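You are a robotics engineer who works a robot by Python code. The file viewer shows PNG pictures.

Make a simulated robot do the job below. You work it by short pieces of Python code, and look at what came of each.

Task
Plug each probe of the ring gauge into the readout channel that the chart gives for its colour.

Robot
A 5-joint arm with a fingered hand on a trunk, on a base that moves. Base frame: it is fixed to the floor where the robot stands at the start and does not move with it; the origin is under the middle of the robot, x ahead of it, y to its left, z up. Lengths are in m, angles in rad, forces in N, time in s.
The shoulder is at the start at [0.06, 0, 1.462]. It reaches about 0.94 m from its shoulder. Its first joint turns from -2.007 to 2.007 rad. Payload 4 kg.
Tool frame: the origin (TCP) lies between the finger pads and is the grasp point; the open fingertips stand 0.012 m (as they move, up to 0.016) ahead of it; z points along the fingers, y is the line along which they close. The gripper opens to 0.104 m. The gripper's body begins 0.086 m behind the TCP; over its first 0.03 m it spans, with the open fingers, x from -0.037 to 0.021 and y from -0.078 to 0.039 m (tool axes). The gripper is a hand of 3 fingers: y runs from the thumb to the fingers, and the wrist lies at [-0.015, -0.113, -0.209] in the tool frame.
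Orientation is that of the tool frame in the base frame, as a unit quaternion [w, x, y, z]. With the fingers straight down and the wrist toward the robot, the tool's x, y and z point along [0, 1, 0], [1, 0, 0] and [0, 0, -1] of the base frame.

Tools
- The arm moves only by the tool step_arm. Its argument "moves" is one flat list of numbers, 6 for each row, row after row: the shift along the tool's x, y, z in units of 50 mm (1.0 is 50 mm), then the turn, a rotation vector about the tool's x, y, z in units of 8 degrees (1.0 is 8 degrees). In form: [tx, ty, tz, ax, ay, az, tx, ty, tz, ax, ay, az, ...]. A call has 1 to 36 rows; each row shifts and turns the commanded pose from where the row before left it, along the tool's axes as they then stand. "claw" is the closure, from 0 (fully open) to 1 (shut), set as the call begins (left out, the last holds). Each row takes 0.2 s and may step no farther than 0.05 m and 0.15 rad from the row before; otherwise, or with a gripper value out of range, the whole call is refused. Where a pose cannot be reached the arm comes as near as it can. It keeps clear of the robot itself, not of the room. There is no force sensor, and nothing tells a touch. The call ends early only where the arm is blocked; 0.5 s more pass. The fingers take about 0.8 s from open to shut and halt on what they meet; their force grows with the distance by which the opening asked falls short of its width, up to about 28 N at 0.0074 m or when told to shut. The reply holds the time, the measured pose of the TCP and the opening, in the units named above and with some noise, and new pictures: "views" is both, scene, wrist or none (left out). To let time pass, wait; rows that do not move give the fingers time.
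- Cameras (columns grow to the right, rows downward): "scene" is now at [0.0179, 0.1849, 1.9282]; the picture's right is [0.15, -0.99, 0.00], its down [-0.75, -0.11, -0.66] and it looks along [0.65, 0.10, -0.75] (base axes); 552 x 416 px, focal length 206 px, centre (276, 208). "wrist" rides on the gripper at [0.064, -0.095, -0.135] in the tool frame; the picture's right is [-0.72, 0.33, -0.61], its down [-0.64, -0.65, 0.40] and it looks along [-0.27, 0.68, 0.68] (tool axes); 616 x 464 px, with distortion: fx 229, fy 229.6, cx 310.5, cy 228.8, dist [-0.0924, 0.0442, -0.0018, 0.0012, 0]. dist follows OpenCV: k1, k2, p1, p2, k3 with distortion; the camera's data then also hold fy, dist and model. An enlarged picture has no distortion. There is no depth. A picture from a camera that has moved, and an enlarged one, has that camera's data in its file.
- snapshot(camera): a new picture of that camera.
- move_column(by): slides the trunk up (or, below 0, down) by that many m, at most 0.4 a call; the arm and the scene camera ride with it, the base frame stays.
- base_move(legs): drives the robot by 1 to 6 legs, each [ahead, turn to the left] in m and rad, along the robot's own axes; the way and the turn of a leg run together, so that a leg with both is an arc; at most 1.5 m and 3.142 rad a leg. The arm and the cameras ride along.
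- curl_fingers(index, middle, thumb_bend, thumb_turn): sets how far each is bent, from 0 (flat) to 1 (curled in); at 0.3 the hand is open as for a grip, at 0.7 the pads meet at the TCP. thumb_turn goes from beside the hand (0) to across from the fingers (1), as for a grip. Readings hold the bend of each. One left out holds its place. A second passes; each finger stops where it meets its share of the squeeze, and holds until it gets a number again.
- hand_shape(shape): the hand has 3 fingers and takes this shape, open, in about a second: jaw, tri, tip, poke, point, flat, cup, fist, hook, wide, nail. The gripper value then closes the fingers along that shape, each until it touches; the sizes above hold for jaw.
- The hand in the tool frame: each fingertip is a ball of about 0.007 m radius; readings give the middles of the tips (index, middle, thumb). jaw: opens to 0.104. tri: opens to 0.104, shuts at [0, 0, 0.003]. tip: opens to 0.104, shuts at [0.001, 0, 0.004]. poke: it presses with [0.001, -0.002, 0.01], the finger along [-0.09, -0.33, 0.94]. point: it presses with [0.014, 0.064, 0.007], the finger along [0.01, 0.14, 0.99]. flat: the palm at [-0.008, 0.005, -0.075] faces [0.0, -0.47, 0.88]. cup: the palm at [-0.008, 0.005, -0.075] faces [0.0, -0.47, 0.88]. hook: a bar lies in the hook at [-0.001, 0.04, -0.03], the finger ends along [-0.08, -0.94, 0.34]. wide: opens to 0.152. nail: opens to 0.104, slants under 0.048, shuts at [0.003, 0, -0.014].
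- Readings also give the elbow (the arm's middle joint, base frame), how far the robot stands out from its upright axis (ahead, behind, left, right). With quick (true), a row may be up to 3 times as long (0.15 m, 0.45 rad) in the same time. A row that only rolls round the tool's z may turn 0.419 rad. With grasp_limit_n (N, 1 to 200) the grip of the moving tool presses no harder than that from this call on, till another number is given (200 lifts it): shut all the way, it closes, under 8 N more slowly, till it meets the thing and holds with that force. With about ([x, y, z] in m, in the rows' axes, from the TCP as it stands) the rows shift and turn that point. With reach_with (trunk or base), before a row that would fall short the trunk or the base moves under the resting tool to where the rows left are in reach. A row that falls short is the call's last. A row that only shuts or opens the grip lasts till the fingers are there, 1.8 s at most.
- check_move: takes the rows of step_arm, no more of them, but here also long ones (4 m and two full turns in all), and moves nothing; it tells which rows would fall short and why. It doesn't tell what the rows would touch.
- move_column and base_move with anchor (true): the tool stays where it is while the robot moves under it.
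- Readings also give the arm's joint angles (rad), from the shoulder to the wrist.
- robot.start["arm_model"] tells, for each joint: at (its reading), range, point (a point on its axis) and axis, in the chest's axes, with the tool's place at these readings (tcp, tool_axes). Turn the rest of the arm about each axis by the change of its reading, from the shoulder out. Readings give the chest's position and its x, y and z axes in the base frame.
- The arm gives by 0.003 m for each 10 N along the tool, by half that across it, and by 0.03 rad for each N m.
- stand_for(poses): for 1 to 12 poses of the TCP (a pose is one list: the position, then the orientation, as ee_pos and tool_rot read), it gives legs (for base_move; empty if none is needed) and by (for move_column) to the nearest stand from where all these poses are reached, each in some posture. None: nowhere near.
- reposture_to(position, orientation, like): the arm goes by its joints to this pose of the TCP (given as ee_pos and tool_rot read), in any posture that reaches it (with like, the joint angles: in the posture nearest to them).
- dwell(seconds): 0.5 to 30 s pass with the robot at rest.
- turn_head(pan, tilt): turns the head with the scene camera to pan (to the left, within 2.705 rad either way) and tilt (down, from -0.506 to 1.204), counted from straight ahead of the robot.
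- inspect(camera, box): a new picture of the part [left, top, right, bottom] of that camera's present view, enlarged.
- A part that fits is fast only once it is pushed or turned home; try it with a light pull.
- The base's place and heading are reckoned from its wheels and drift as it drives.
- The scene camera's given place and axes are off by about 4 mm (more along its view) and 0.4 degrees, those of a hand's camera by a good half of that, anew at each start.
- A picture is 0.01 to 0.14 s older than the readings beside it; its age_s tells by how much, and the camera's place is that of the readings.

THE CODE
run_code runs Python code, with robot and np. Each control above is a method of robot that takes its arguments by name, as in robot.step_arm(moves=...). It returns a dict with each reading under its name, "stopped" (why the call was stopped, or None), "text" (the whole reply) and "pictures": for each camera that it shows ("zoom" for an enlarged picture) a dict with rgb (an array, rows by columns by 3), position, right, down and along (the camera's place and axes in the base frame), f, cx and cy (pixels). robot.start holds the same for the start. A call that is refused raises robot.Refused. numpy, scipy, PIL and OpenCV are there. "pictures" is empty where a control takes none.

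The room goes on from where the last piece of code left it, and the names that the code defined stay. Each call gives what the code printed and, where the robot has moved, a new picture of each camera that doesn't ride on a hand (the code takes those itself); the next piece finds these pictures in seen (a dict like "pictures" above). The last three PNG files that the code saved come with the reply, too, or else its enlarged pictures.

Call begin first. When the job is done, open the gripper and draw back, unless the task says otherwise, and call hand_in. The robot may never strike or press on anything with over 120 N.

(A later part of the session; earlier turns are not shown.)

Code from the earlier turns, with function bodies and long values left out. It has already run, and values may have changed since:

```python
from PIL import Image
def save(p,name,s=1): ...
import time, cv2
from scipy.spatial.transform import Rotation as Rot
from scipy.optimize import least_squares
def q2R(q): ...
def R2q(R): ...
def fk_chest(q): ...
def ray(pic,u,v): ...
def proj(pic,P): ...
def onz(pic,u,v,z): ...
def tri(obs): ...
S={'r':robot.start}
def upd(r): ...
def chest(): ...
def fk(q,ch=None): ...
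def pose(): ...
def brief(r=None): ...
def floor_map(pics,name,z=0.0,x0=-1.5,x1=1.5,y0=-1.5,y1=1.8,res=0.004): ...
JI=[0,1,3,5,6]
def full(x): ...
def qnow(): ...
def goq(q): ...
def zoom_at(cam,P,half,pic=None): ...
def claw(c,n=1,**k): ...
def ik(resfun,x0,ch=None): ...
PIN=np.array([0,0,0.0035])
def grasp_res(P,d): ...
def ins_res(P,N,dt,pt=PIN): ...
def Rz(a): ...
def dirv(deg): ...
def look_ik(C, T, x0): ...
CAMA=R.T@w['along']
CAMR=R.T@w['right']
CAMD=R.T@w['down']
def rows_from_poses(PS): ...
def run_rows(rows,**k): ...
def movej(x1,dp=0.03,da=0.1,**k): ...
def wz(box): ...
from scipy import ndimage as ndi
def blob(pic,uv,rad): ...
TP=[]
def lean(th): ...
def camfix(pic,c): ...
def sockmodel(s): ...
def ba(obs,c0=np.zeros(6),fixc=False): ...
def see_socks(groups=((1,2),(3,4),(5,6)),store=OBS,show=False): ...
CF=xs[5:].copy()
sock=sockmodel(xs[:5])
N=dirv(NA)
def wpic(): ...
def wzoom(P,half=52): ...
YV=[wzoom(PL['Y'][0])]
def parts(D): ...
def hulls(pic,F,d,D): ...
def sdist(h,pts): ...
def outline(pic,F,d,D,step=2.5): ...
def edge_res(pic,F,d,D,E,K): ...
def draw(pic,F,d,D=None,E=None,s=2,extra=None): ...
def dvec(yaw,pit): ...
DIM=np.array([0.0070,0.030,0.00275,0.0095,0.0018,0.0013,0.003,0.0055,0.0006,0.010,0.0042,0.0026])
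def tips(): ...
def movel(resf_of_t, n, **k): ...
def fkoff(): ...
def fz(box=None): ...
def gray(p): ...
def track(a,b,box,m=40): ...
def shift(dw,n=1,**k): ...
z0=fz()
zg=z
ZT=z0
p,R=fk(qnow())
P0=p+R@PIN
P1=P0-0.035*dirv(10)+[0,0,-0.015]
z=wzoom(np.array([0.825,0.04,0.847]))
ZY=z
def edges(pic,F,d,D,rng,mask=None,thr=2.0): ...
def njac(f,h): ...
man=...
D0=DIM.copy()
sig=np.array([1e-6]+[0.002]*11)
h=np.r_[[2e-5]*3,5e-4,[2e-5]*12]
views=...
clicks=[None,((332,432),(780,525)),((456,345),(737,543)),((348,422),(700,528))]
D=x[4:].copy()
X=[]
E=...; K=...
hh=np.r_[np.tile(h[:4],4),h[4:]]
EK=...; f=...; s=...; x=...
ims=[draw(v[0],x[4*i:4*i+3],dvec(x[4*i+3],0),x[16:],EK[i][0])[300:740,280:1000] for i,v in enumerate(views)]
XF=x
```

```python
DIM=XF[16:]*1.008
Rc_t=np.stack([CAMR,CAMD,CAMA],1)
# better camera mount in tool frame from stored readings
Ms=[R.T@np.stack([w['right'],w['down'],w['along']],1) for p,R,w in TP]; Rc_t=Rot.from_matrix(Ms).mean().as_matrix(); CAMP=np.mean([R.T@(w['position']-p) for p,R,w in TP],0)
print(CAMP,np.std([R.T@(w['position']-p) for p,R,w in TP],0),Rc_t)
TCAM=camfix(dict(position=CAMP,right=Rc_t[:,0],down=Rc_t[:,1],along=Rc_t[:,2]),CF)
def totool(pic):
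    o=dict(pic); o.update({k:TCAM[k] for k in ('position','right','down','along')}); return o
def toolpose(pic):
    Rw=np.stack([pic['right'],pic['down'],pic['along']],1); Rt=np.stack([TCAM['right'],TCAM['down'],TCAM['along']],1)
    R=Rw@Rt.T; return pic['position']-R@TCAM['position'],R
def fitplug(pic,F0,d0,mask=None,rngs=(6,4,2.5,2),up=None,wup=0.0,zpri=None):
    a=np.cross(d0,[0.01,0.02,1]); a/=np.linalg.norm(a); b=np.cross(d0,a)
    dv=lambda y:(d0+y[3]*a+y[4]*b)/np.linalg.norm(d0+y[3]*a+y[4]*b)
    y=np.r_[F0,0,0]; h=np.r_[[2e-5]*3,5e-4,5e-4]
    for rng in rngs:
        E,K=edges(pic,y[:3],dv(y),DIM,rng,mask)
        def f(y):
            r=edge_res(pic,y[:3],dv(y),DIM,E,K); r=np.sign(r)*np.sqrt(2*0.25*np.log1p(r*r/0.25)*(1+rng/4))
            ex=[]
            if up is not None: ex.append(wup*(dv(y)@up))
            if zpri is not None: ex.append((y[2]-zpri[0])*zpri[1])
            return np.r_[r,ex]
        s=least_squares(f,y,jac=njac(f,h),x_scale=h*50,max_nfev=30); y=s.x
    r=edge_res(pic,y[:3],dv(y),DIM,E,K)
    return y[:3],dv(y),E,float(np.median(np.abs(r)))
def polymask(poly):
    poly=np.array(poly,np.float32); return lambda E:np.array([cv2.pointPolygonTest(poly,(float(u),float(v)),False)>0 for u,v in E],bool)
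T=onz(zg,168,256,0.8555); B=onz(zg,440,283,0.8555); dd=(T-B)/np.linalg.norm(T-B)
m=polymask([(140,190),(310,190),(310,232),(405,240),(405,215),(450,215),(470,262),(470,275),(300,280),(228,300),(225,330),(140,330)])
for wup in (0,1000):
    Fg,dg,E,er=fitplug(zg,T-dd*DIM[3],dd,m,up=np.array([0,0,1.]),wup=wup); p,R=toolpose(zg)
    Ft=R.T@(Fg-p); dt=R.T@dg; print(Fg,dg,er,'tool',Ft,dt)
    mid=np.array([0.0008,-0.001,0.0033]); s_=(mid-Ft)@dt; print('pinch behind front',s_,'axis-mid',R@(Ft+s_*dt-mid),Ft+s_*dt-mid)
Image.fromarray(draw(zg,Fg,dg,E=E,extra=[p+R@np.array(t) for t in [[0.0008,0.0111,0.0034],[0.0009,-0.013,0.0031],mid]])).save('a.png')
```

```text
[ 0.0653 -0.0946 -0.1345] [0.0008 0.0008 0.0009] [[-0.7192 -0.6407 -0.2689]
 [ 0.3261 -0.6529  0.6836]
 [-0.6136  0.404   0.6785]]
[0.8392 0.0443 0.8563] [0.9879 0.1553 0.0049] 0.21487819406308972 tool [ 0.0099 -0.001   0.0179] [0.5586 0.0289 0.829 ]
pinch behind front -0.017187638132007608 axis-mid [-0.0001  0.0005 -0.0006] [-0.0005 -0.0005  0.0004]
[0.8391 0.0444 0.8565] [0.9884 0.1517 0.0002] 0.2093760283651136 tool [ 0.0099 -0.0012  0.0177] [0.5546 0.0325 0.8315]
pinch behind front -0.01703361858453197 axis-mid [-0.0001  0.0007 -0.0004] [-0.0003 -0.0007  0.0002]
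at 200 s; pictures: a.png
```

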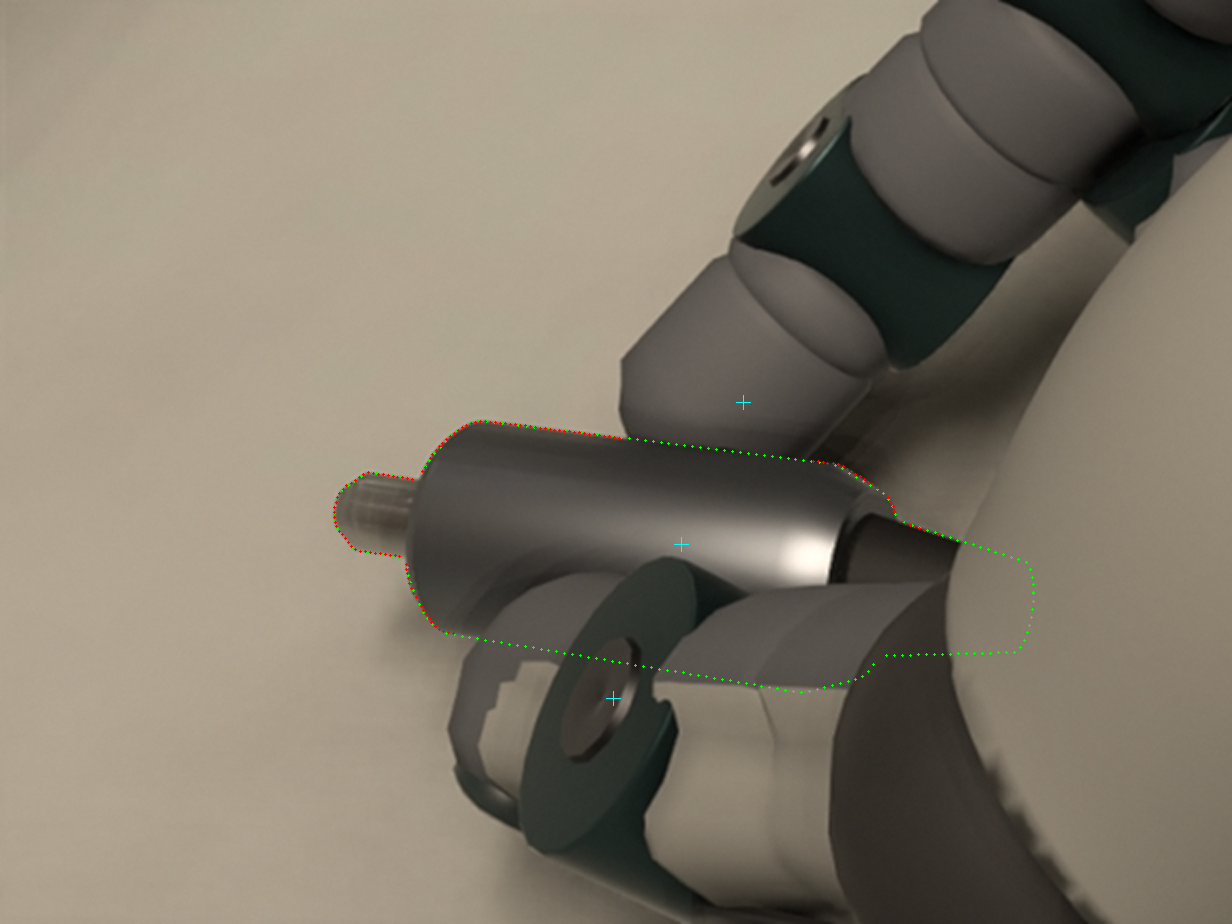

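```python
UP=np.array([0,0,1.])
m=lambda E:(E[:,0]<340)|((E[:,1]<225)&(E[:,0]<380))
F,d,E,er=fitplug(ZY,XF[12:15],dvec(XF[15],0),m,up=UP,wup=300,zpri=(0.8478,3000)); print(F,d,er,np.degrees(np.arctan2(d[1],d[0])))
d=np.r_[d[:2],0]; d/=np.linalg.norm(d)
OFFS=[]
for p,R,w in TP: pass
def goto_pinch(P,d,n=3,tilt=0.0):
    ch=chest(); p,R=fk(qnow(),ch); P0=p+R@PIN; pm,Rm=pose(); off=0.5*(pm-p)+0.5*np.array([0,-0.0012,-0.0003])
    y0=R[:,1]; d0=np.cross(UP,y0); d0/=np.linalg.norm(d0); t0=R[2,1]; P1=P-off
    def rf(t):
        dd=d0+(d-d0)*t; dd=dd/np.linalg.norm(dd); PP=P0+(P1-P0)*t; tt=t0+(np.sin(np.radians(tilt))-t0)*t
        return lambda p,R: np.r_[p+R@PIN-PP,0.2*(R[2,1]-tt),0.2*(R[:,1]@dd)]
    return movel(rf,n)
G=F-0.016*d
x,e=ik(grasp_res(G,d),qnow()[JI]); print(x,e,fk(full(x))[1].T@d)
d=dirv(9.5)
goto_pinch(G+[0,0,0.022],d,3); goto_pinch(G+[0,0,0.006],d,3); upd(robot.dwell(seconds=0.5))
z=fz(); Image.fromarray(draw(z,F,dvec(XF[15],0),extra=tips()[[0,2]])).save('a.png'); print(tips(),G,pose()[1].T@d)
```

```text
[0.838  0.0462 0.8493] [ 0.9936  0.1129 -0.0016] 0.21405524950763777 6.481351625598502
[ 0.0127  1.4365  1.5175 -1.2108  1.4391] 8.75129038850542e-09 [0.2151 0.     0.9766]
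[[0.8273 0.0267 0.8575]
 [0.7752 0.0423 0.8748]
 [0.8189 0.0663 0.8579]] [0.8221 0.0444 0.8493] [ 0.4803 -0.0009  0.8771]
at 202 s; pictures: scene, a.png
```

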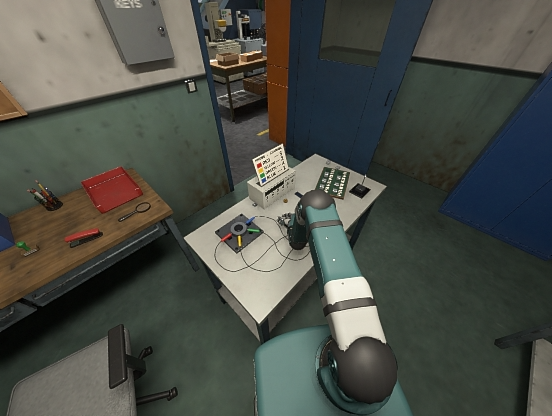

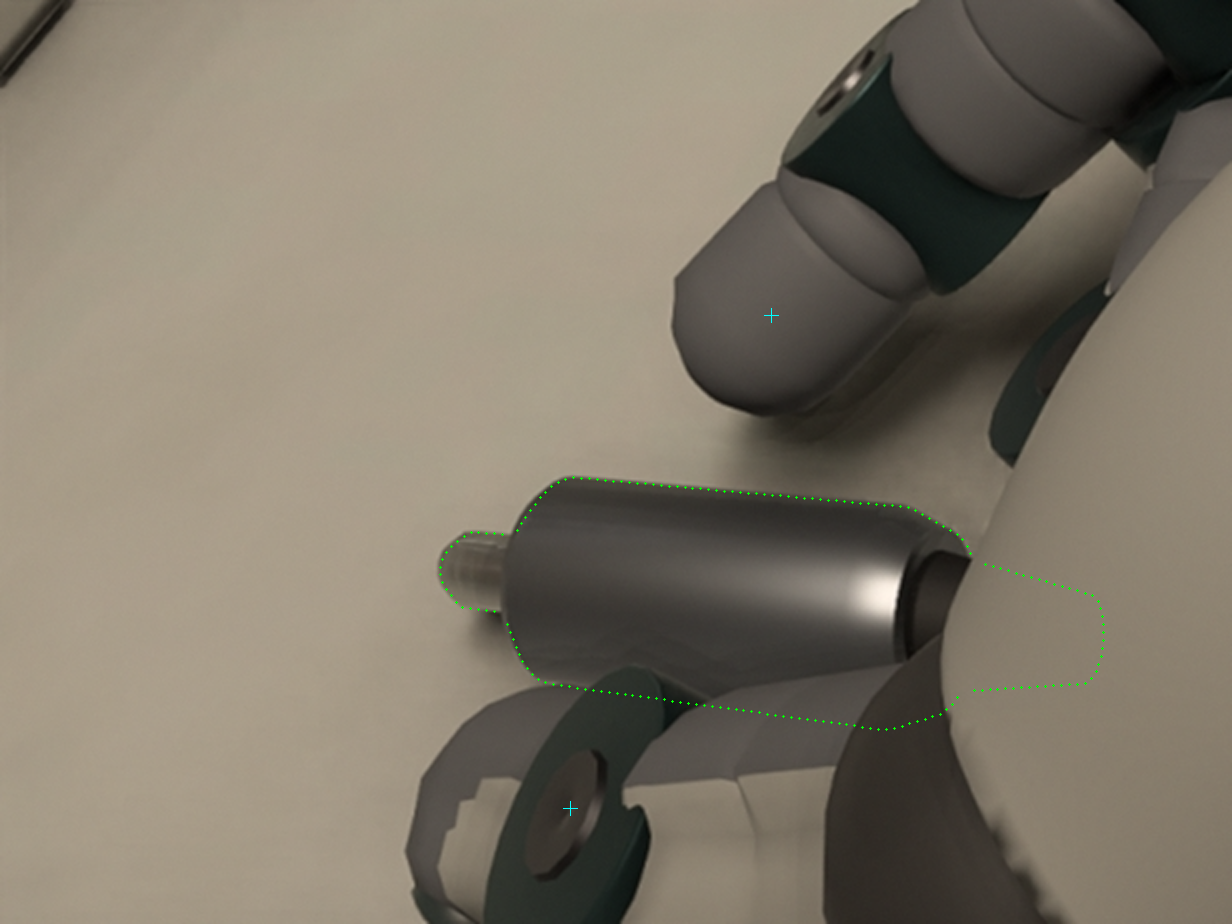

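```python
def plugmask(pic,F,d):
    # keep the outline ahead of the fingers and the top edge near the rear
    def m(E):
        a=proj(pic,np.array([F,F-0.03*d])); ax=a[1]-a[0]; L=np.linalg.norm(ax); ax/=L; nn=np.array([-ax[1],ax[0]])
        s=(E-a[0])@ax/L*0.03; t=(E-a[0])@nn
        return ((s<0.002))|((t<0)&(s<0.010))|((t<0)&(s>0.027)&(s<0.036))
    return m
def inhand(Ft,dt,z=None,rngs=(8,5,3,2),show=None):
    z=z or fz(); zt=totool(z)
    Ft,dt,E,er=fitplug(zt,Ft,dt,plugmask(zt,Ft,dt),rngs=rngs)
    if show: Image.fromarray(draw(zt,Ft,dt,E=E)).save(show)
    return Ft,dt,er,len(E),z
goto_pinch(G+[0,0,0.003]-0.001*d,dirv(10.5),2); upd(robot.dwell(seconds=0.5)); z0=fz(); print(S['r']['ee_pos'],pose()[1].T@d)
ib=[332,120,420,200]; tb=[215,365,300,450]; pb=[200,240,330,320]
for i in range(10):
    shift([0,0,-0.001]); z=fz(); a,b,c=track(z0,z,pb,50)[0],track(z0,z,ib,15)[0],track(z0,z,tb,15)[0]
    print('plug',a,'idx',b,'th',c,S['r']['ee_pos'],tips()[[0,2],2])
    if np.abs(b).max()>1.5 or np.abs(c).max()>2.5: break
save(z,'a.png',2)
```

```text
[0.8185, 0.0452, 0.8538] [0.5406 0.0172 0.8411]
plug [-8.9 -3. ] idx [-0.   0.1] th [-0. -0.] [0.8181, 0.0429, 0.8512] [0.8491 0.8499]
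plug [-8.4 -6.2] idx [-0.1  0.1] th [-1.3 -1.4] [0.8176, 0.0439, 0.8516] [0.8495 0.8503]
plug [ -9.1 -13.1] idx [-0.8 -0.2] th [-3.6  0.3] [0.8174, 0.0449, 0.8493] [0.8472 0.8489]
at 205 s; pictures: scene, a.png
```

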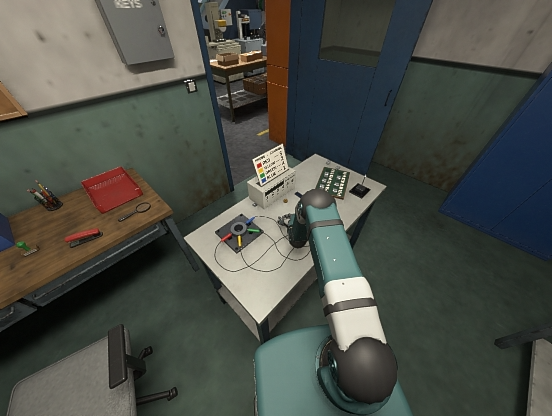

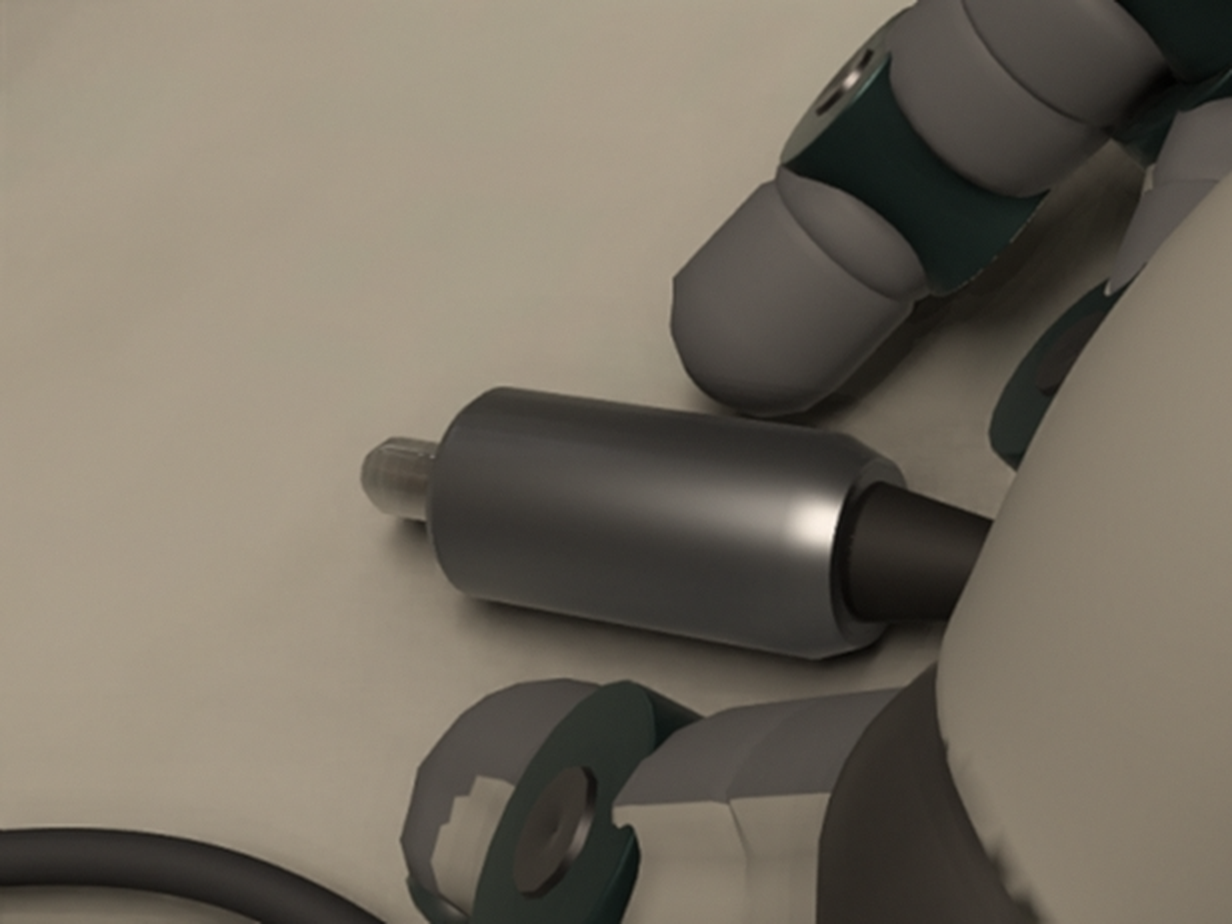

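```python
zt=totool(z); p,R=toolpose(z)
T=onz(z,181,237,0.848); B=onz(z,440,275,0.848); dd=(T-B)/np.linalg.norm(T-B)
Ft,dt,er,n,_=inhand(R.T@(T-dd*DIM[3]-p),R.T@dd,z); print('open',Ft,dt,er,n)
def rel(Ft,dt):
    mid=np.array([0.0005,-0.0007,0.0033]); s_=(mid-Ft)@dt; o=Ft+s_*dt-mid; upv=np.cross([0,1,0],dt); upv/=np.linalg.norm(upv)
    if upv[0]<0: upv=-upv
    return 'behind %.1f side %.1f up %.1f lean %.1f yaw %.1f'%(-s_*1e3,o[1]*1e3,o@upv*1e3,np.degrees(np.arctan2(dt[2],dt[0])),np.degrees(np.arcsin(dt[1])))
print(rel(Ft,dt))
shift([0,0,-0.0005])
claw(0.85,2,grasp_limit_n=5); r=claw(1.0,3,grasp_limit_n=5); print(r['gripper_width'],r['fingertips'],r['ee_pos'])
Ft=Ft+np.array([0,-0.0007-(Ft-0.017*dt)[1],0])
Ft,dt,er,n,z=inhand(Ft,dt,rngs=(12,8,5,3,2),show='a.png'); print(rel(Ft,dt),er,n)
shift([0,0,0.005])
ims=[]
for i in range(8):
    Ft,dt,er,n,z=inhand(Ft,dt); print(S['r']['time_s'],S['r']['gripper_width'],rel(Ft,dt),round(er,2),n); ims.append(z['rgb'][120:400,140:500])
    upd(robot.dwell(seconds=0.5))
Image.fromarray(np.vstack([np.hstack(ims[:4]),np.hstack(ims[4:])])).save('b.png')
```

```text
open [0.0095 0.0026 0.0184] [0.5403 0.0666 0.8388] 0.181146277316941 119
behind 17.7 side 2.1 up -0.6 lean 57.2 yaw 3.8
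0.0221 [[0.0007, 0.0157, 0.0029], [-0.0086, -0.0039, -0.0528], [0.0003, -0.0134, 0.0015]] [0.8176, 0.0438, 0.8488]
behind 17.6 side 0.3 up 0.2 lean 57.2 yaw 3.0 0.19536657568083626 124
208.6 0.0218 behind 17.3 side -0.7 up 2.8 lean 69.4 yaw 10.1 0.54 23
209.4 0.012 behind 15.3 side -1.6 up 2.8 lean 68.9 yaw 9.0 0.28 28
210.8 0.0082 behind 16.8 side 2.0 up -4.9 lean 57.4 yaw -0.7 0.2 102
211.3 0.0088 behind 16.7 side 2.2 up -5.1 lean 57.4 yaw -1.9 0.19 102
211.8 0.0088 behind 16.6 side 2.1 up -5.0 lean 57.4 yaw -1.8 0.18 103
212.3 0.0088 behind 16.8 side 2.3 up -5.2 lean 57.4 yaw -1.9 0.17 101
212.9 0.0096 behind 16.2 side 1.9 up -4.7 lean 57.3 yaw -2.7 0.2 98
213.4 0.0062 behind 16.8 side 2.3 up -5.3 lean 57.4 yaw -3.5 0.22 100
at 214 s; pictures: scene, a.png, b.png
```

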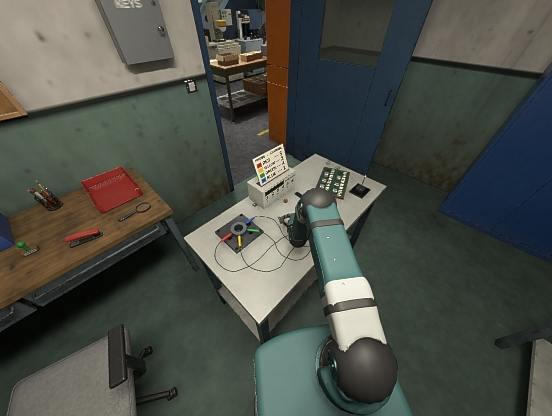

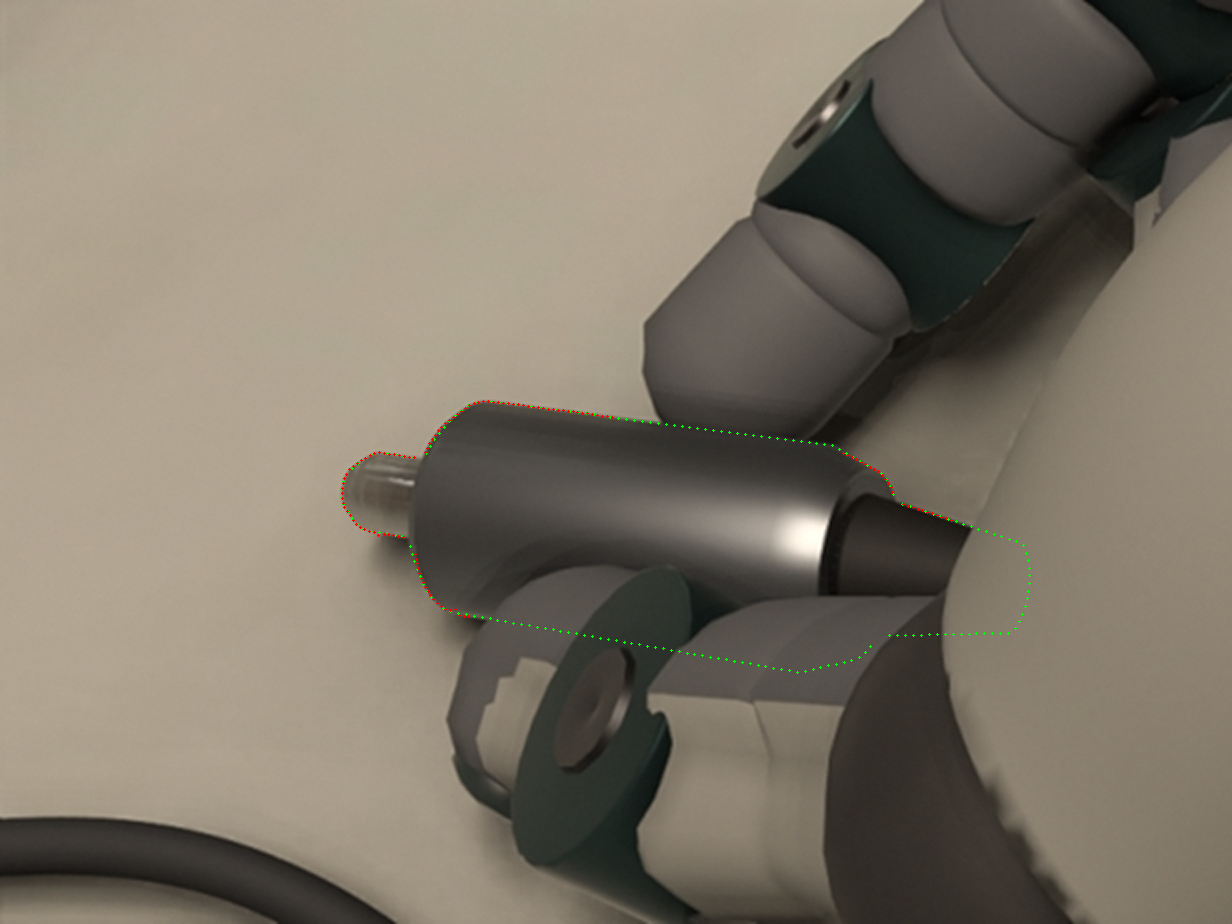

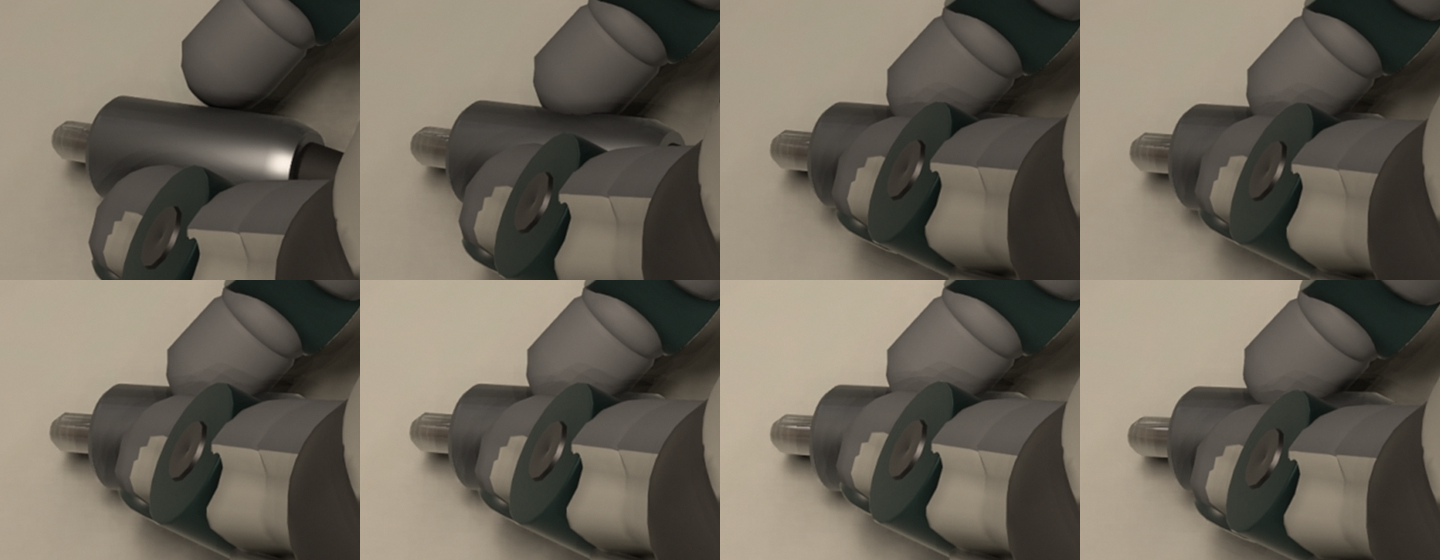

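```python
claw(0.75,3,grasp_limit_n=200); shift([0,0,-0.0045],2); upd(robot.dwell(seconds=0.5))
Ft,dt,er,n,z=inhand(Ft+0.0045*pose()[1].T@UP,dt,rngs=(14,10,6,3,2),show='a.png'); print(S['r']['ee_pos'],rel(Ft,dt),er,n)
```

```text
[0.8179, 0.0434, 0.8504] behind 16.4 side -0.9 up -0.4 lean 57.6 yaw -1.9 0.19009604860296747 128
at 217 s; pictures: scene, a.png
```

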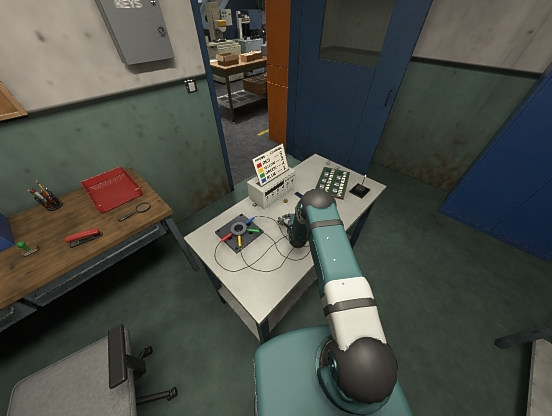

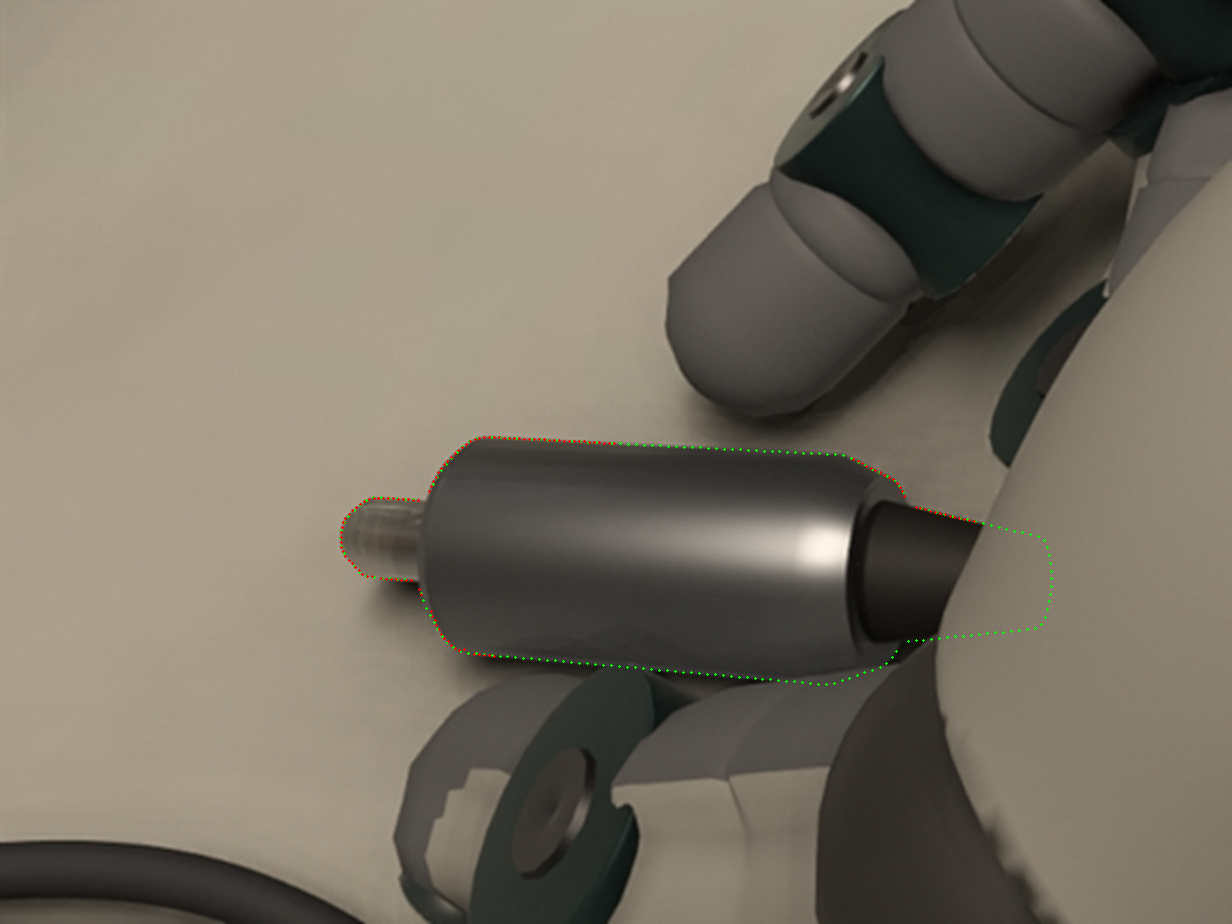

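```python
shift([0,0,-0.0005])
r=claw(1.0,3,grasp_limit_n=12); print(r['gripper_width'],r['fingertips'],r['ee_pos'])
ims=[]
def obs(tag=''):
    global Ft,dt
    Ft,dt,er,n,z=inhand(Ft,dt,rngs=(12,8,5,3,2)); print(tag,S['r']['time_s'],S['r']['gripper_width'],S['r']['ee_pos'],rel(Ft,dt),round(er,2),n); ims.append(z['rgb'][120:400,140:500]); return z
obs('closed')
shift([0,0,0.005]); obs('lifted')
for i in range(6):
    upd(robot.dwell(seconds=0.7)); obs()
Image.fromarray(np.vstack([np.hstack(ims[:4]),np.hstack(ims[4:])])).save('b.png')
```

```text
0.007 [[0.0011, 0.0107, 0.0055], [-0.0091, -0.0032, -0.0485], [0.0001, -0.0132, 0.0033]] [0.8181, 0.0435, 0.85]
closed 218.3 0.007 [0.8181, 0.0435, 0.85] behind 16.8 side -1.2 up -0.6 lean 57.4 yaw -2.1 0.19 122
lifted 219.1 0.0065 [0.8189, 0.043, 0.8565] behind 14.8 side -5.9 up 5.9 lean 48.4 yaw -6.2 0.26 23
 219.8 0.005 [0.8189, 0.0428, 0.8568] behind 18.9 side -1.1 up -0.7 lean 35.9 yaw -16.8 0.21 23
 220.5 0.0049 [0.8189, 0.0428, 0.8568] behind 20.9 side 6.9 up -12.2 lean 38.2 yaw -19.9 0.56 38
 221.2 0.0049 [0.8189, 0.0428, 0.8568] behind 21.4 side 8.7 up -14.9 lean 38.8 yaw -19.8 0.35 39
 221.9 0.0049 [0.8189, 0.0428, 0.8568] behind 21.3 side 8.8 up -15.1 lean 38.5 yaw -19.9 0.32 37
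 222.6 0.0049 [0.8189, 0.0428, 0.8568] behind 19.5 side 1.0 up -3.3 lean 36.2 yaw -18.6 0.23 24
 223.3 0.0049 [0.8189, 0.0428, 0.8568] behind 19.3 side -0.6 up -0.5 lean 34.7 yaw -19.4 0.34 30
at 223 s; pictures: scene, b.png
```

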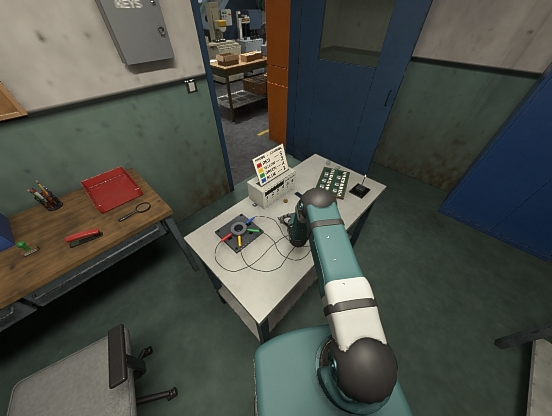

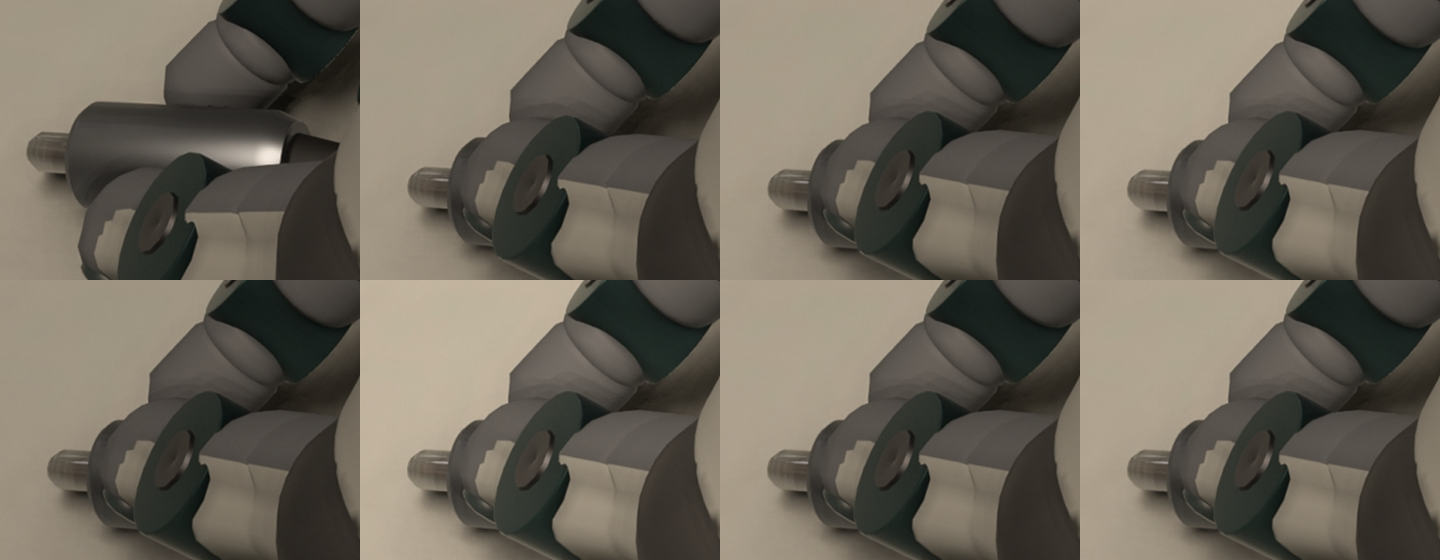

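```python
claw(0.75,3,grasp_limit_n=200); shift([0,0,-0.005],2); upd(robot.dwell(seconds=0.5))
Ft=np.array([0.0092,-0.002,0.0172]); dt=np.array([0.54,-0.035,0.84]); dt/=np.linalg.norm(dt); ims=[]
z=obs('open'); Image.fromarray(draw(totool(z),Ft,dt)).save('a.png')
shift([0,0,-0.0015]); z=obs('pressed'); Image.fromarray(draw(totool(z),Ft,dt)).save('b.png')
```

```text
open 225.9 0.0254 [0.8175, 0.0446, 0.8508] behind 16.5 side -1.1 up -1.0 lean 57.5 yaw -2.6 0.2 125
pressed 226.6 0.0291 [0.8184, 0.044, 0.8493] behind 16.2 side -2.0 up 0.0 lean 57.7 yaw -2.6 0.18 129
at 227 s; pictures: scene, a.png, b.png
```

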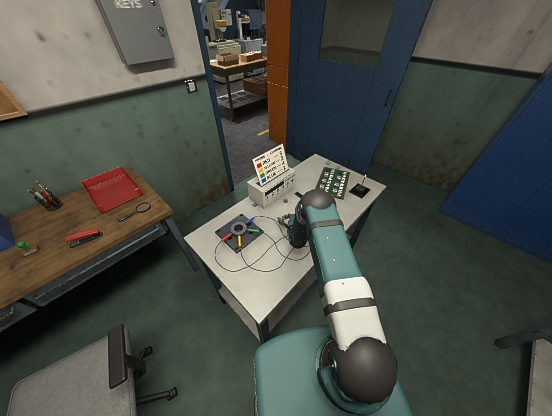

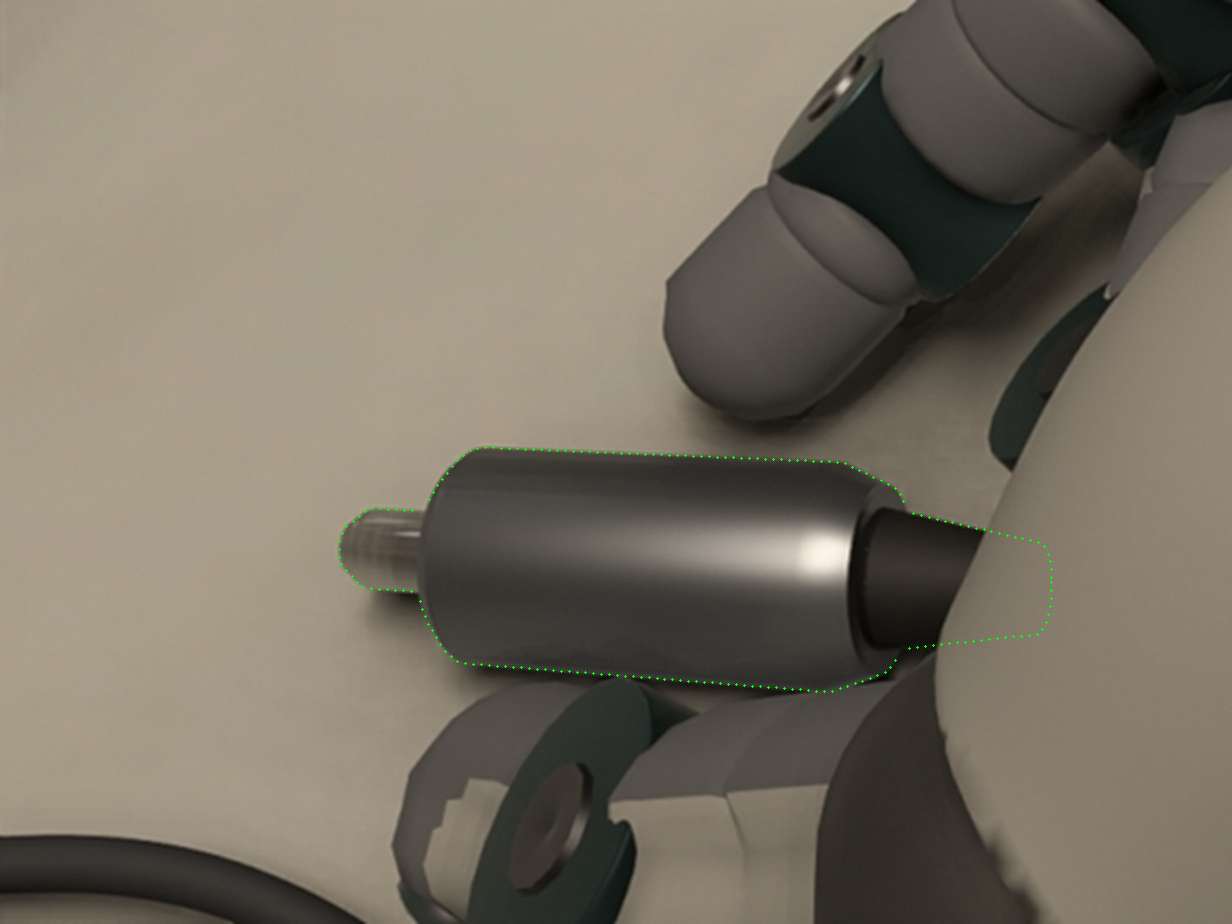

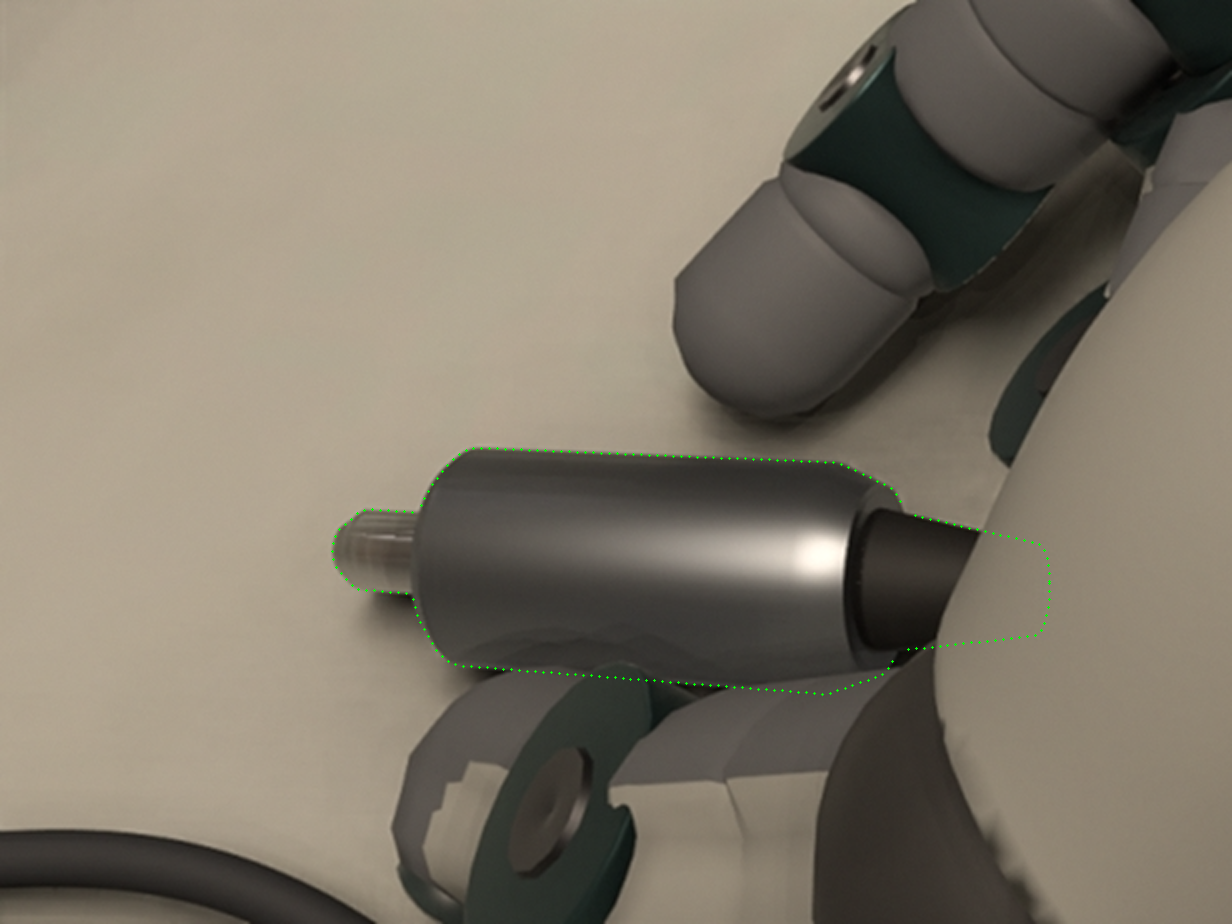

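```python
ims=[]
shift([0,0,-0.001]); obs('pressed')
claw(0.885,3); obs('closed')
shift([0,0,0.003]); obs('up3')
shift([0,0,0.005]); obs('up8')
for i in range(4):
    upd(robot.dwell(seconds=1.5)); obs()
Image.fromarray(np.vstack([np.hstack(ims[:4]),np.hstack(ims[4:])])).save('b.png')
```

```text
pressed 227.6 0.0217 [0.8187, 0.0441, 0.8488] behind 16.2 side -2.0 up 0.4 lean 57.5 yaw -0.7 0.2 124
closed 229.0 0.0157 [0.8185, 0.0446, 0.8479] behind 23.9 side 7.3 up -11.2 lean 53.7 yaw -4.6 0.25 55
up3 229.7 0.0142 [0.8183, 0.045, 0.8502] behind 27.7 side 4.2 up -3.7 lean 72.0 yaw 6.7 0.5 64
up8 230.4 0.0178 [0.8183, 0.0449, 0.8537] behind 14.7 side -3.7 up 4.8 lean 71.9 yaw 10.0 0.4 58
 231.9 0.0135 [0.8184, 0.0449, 0.8537] behind 16.0 side 0.0 up -0.5 lean 57.9 yaw -1.9 0.2 106
 233.4 0.0121 [0.8184, 0.0449, 0.8537] behind 16.4 side 0.2 up -1.0 lean 57.8 yaw -1.8 0.21 119
 234.9 0.0138 [0.8184, 0.0449, 0.8536] behind 16.1 side 0.1 up -0.7 lean 57.4 yaw -1.3 0.2 122
 236.4 0.0138 [0.8184, 0.0449, 0.8537] behind 16.1 side 0.1 up -0.8 lean 57.4 yaw -1.3 0.19 120
at 236 s; pictures: scene, b.png
```

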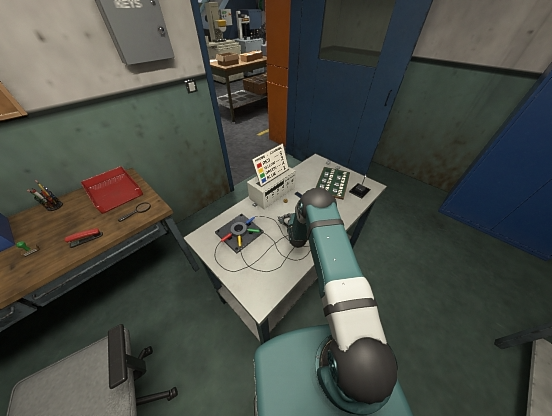

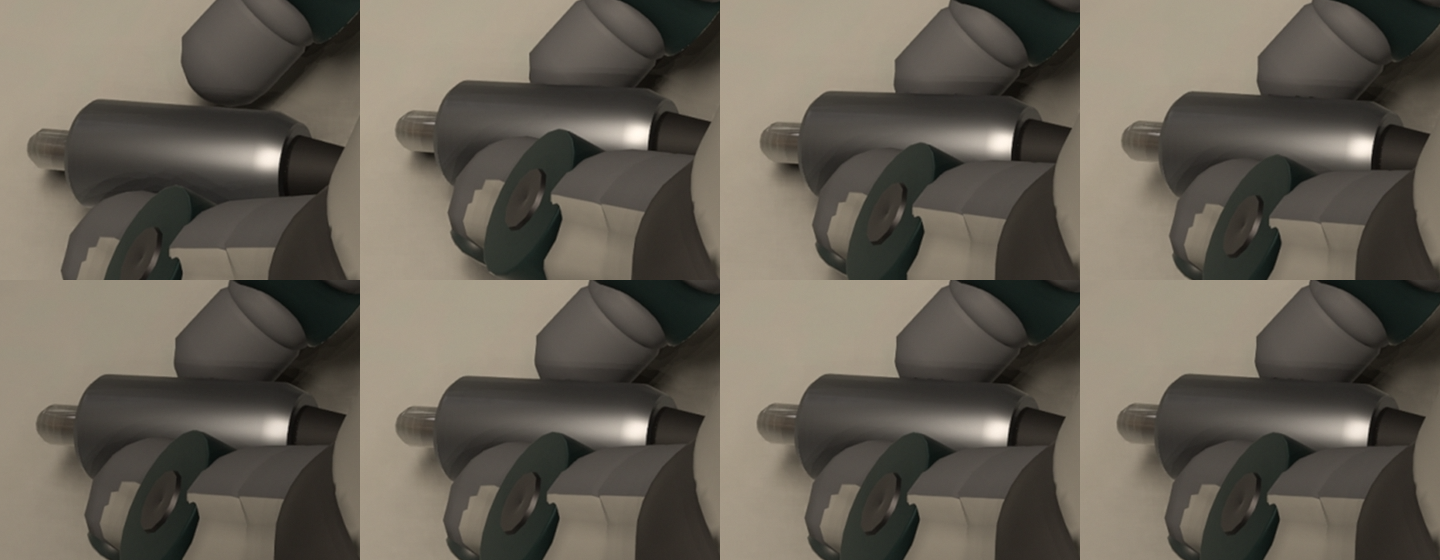

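```python
ims=[]
for i in range(4):
    shift([0,0,0.004],2); obs('up')
for i in range(4):
    upd(robot.dwell(seconds=3)); obs()
Image.fromarray(np.vstack([np.hstack(ims[:4]),np.hstack(ims[4:])])).save('b.png')
```

```text
up 237.3 0.0138 [0.8195, 0.0449, 0.858] behind 15.9 side -0.2 up -0.4 lean 57.5 yaw -1.0 0.2 125
up 238.0 0.0138 [0.8186, 0.0436, 0.8617] behind 15.8 side -0.3 up -0.2 lean 57.3 yaw -0.9 0.2 123
up 238.7 0.0138 [0.8185, 0.0433, 0.8665] behind 15.8 side -0.3 up -0.2 lean 57.0 yaw -0.9 0.19 122
up 239.5 0.0138 [0.8191, 0.0448, 0.8699] behind 15.9 side -0.3 up -0.3 lean 56.7 yaw -0.9 0.19 125
 242.6 0.0138 [0.819, 0.0445, 0.8701] behind 15.9 side -0.2 up -0.4 lean 56.5 yaw -0.9 0.19 125
 245.6 0.0138 [0.819, 0.0445, 0.8701] behind 15.9 side -0.2 up -0.4 lean 56.5 yaw -0.9 0.13 125
 248.6 0.0138 [0.819, 0.0445, 0.8701] behind 15.9 side -0.3 up -0.4 lean 56.6 yaw -0.8 0.19 125
 251.6 0.0138 [0.819, 0.0445, 0.8701] behind 15.9 side -0.2 up -0.4 lean 56.5 yaw -0.9 0.18 125
at 252 s; pictures: scene, b.png
```

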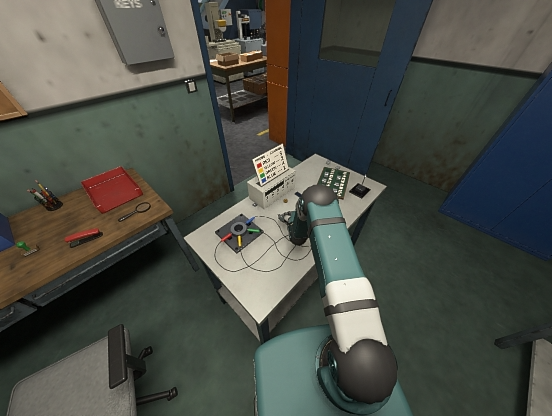

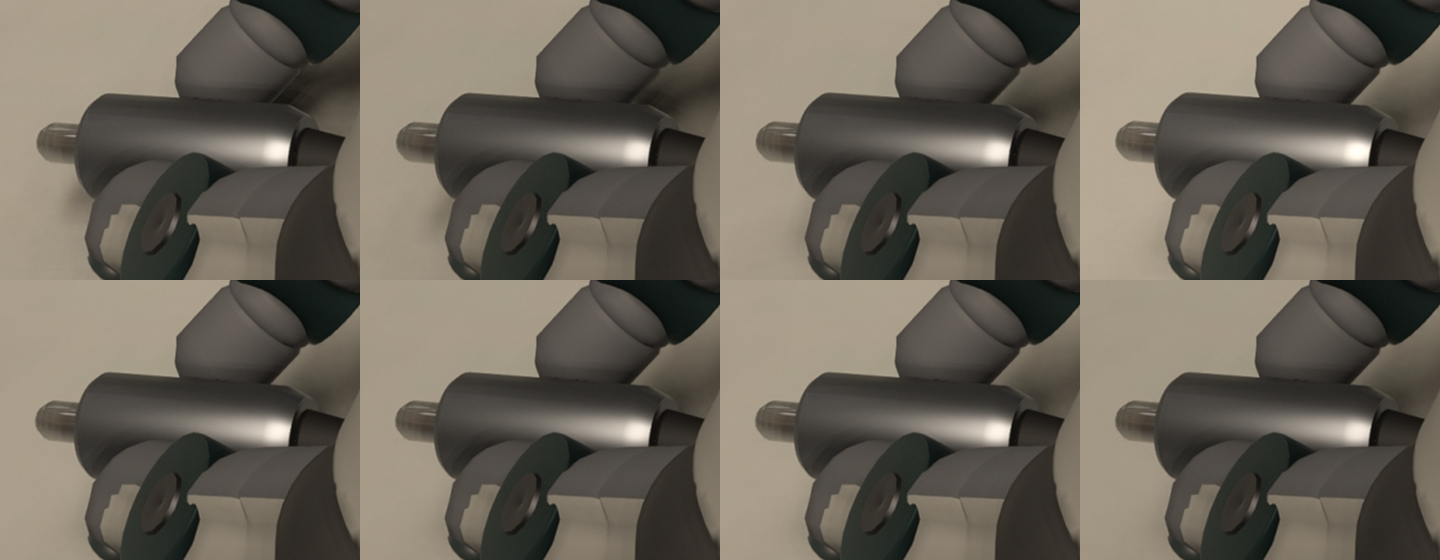

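```python
LP=DIM[3]
def move_plug(dP,Nd=None,n=None,step=0.006,**k):
    # shift the pin's tip by dP (base axes) and turn the plug's axis to Nd (None: keep)
    ch=chest(); p,R=fk(qnow(),ch); tp=Ft+LP*dt; P0=p+R@tp; d0=R@dt; Nd=d0 if Nd is None else np.array(Nd)
    n=n or int(max(1,np.ceil(np.linalg.norm(dP)/step),np.ceil(np.linalg.norm(Nd-d0)/0.02)))
    def rf(t):
        dd=d0+(Nd-d0)*t; return ins_res(P0+np.array(dP)*t,dd/np.linalg.norm(dd),dt,tp)
    return movel(rf,n,**k)
def tipw(z=None):
    p,R=toolpose(z) if z is not None else pose(); return p+R@(Ft+LP*dt),R@dt
ims=[]
T,dw=tipw(); print(T,dw)
move_plug([0,0,0.02]); z=obs('up')
T,dw=tipw(z); tgt=sock[2]-0.035*N
x,e=ik(ins_res(tgt,N,dt,Ft+LP*dt),qnow()[JI]); print(x,e,fk(full(x))[1][2])
x,e=ik(ins_res(sock[2]+0.012*N,N,dt,Ft+LP*dt),x); print(x,e,fk(full(x))[1][2])
move_plug((tgt-T)*0.5,(N+dw)/np.linalg.norm(N+dw)); z=obs('half')
T,dw=tipw(z); move_plug(tgt-T,N); z=obs('front'); print(tipw(z),tgt)
w=wpic(); save(w,'a.png',1.5); print(proj(w,np.array([sock[i] for i in sock])))
```

```text
[0.8458 0.0508 0.8687] [0.9805 0.196  0.0137]
up 252.8 0.0138 [0.8182, 0.0432, 0.8906] behind 15.9 side -0.2 up -0.4 lean 55.4 yaw -0.9 0.19 125
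[ 0.0284  1.2429  1.2962 -0.3811  1.3333] 4.0561667140876734e-13 [ 0.809  -0.1772 -0.5605]
[-0.0089  1.3344  1.0577 -0.1927  1.3985] 1.230969657198599e-08 [ 0.7967 -0.2433 -0.5533]
half 254.9 0.0138 [0.8513, 0.0169, 0.8923] behind 16.0 side -0.2 up -0.5 lean 54.0 yaw -0.3 0.19 126
front 257.0 0.0138 [0.8882, -0.0125, 0.891] behind 16.6 side 0.4 up -1.4 lean 51.8 yaw 0.2 0.2 126
(array([ 0.9155, -0.0077,  0.8898]), array([0.9938, 0.105 , 0.0377])) [ 0.9148 -0.0064  0.8898]
[[215.2091 314.0356]
 [239.4703 267.2794]
 [259.1763 229.8255]
 [275.3169 199.571 ]
 [288.634  174.894 ]
 [299.7241 154.5262]]
at 257 s; pictures: scene, a.png
```

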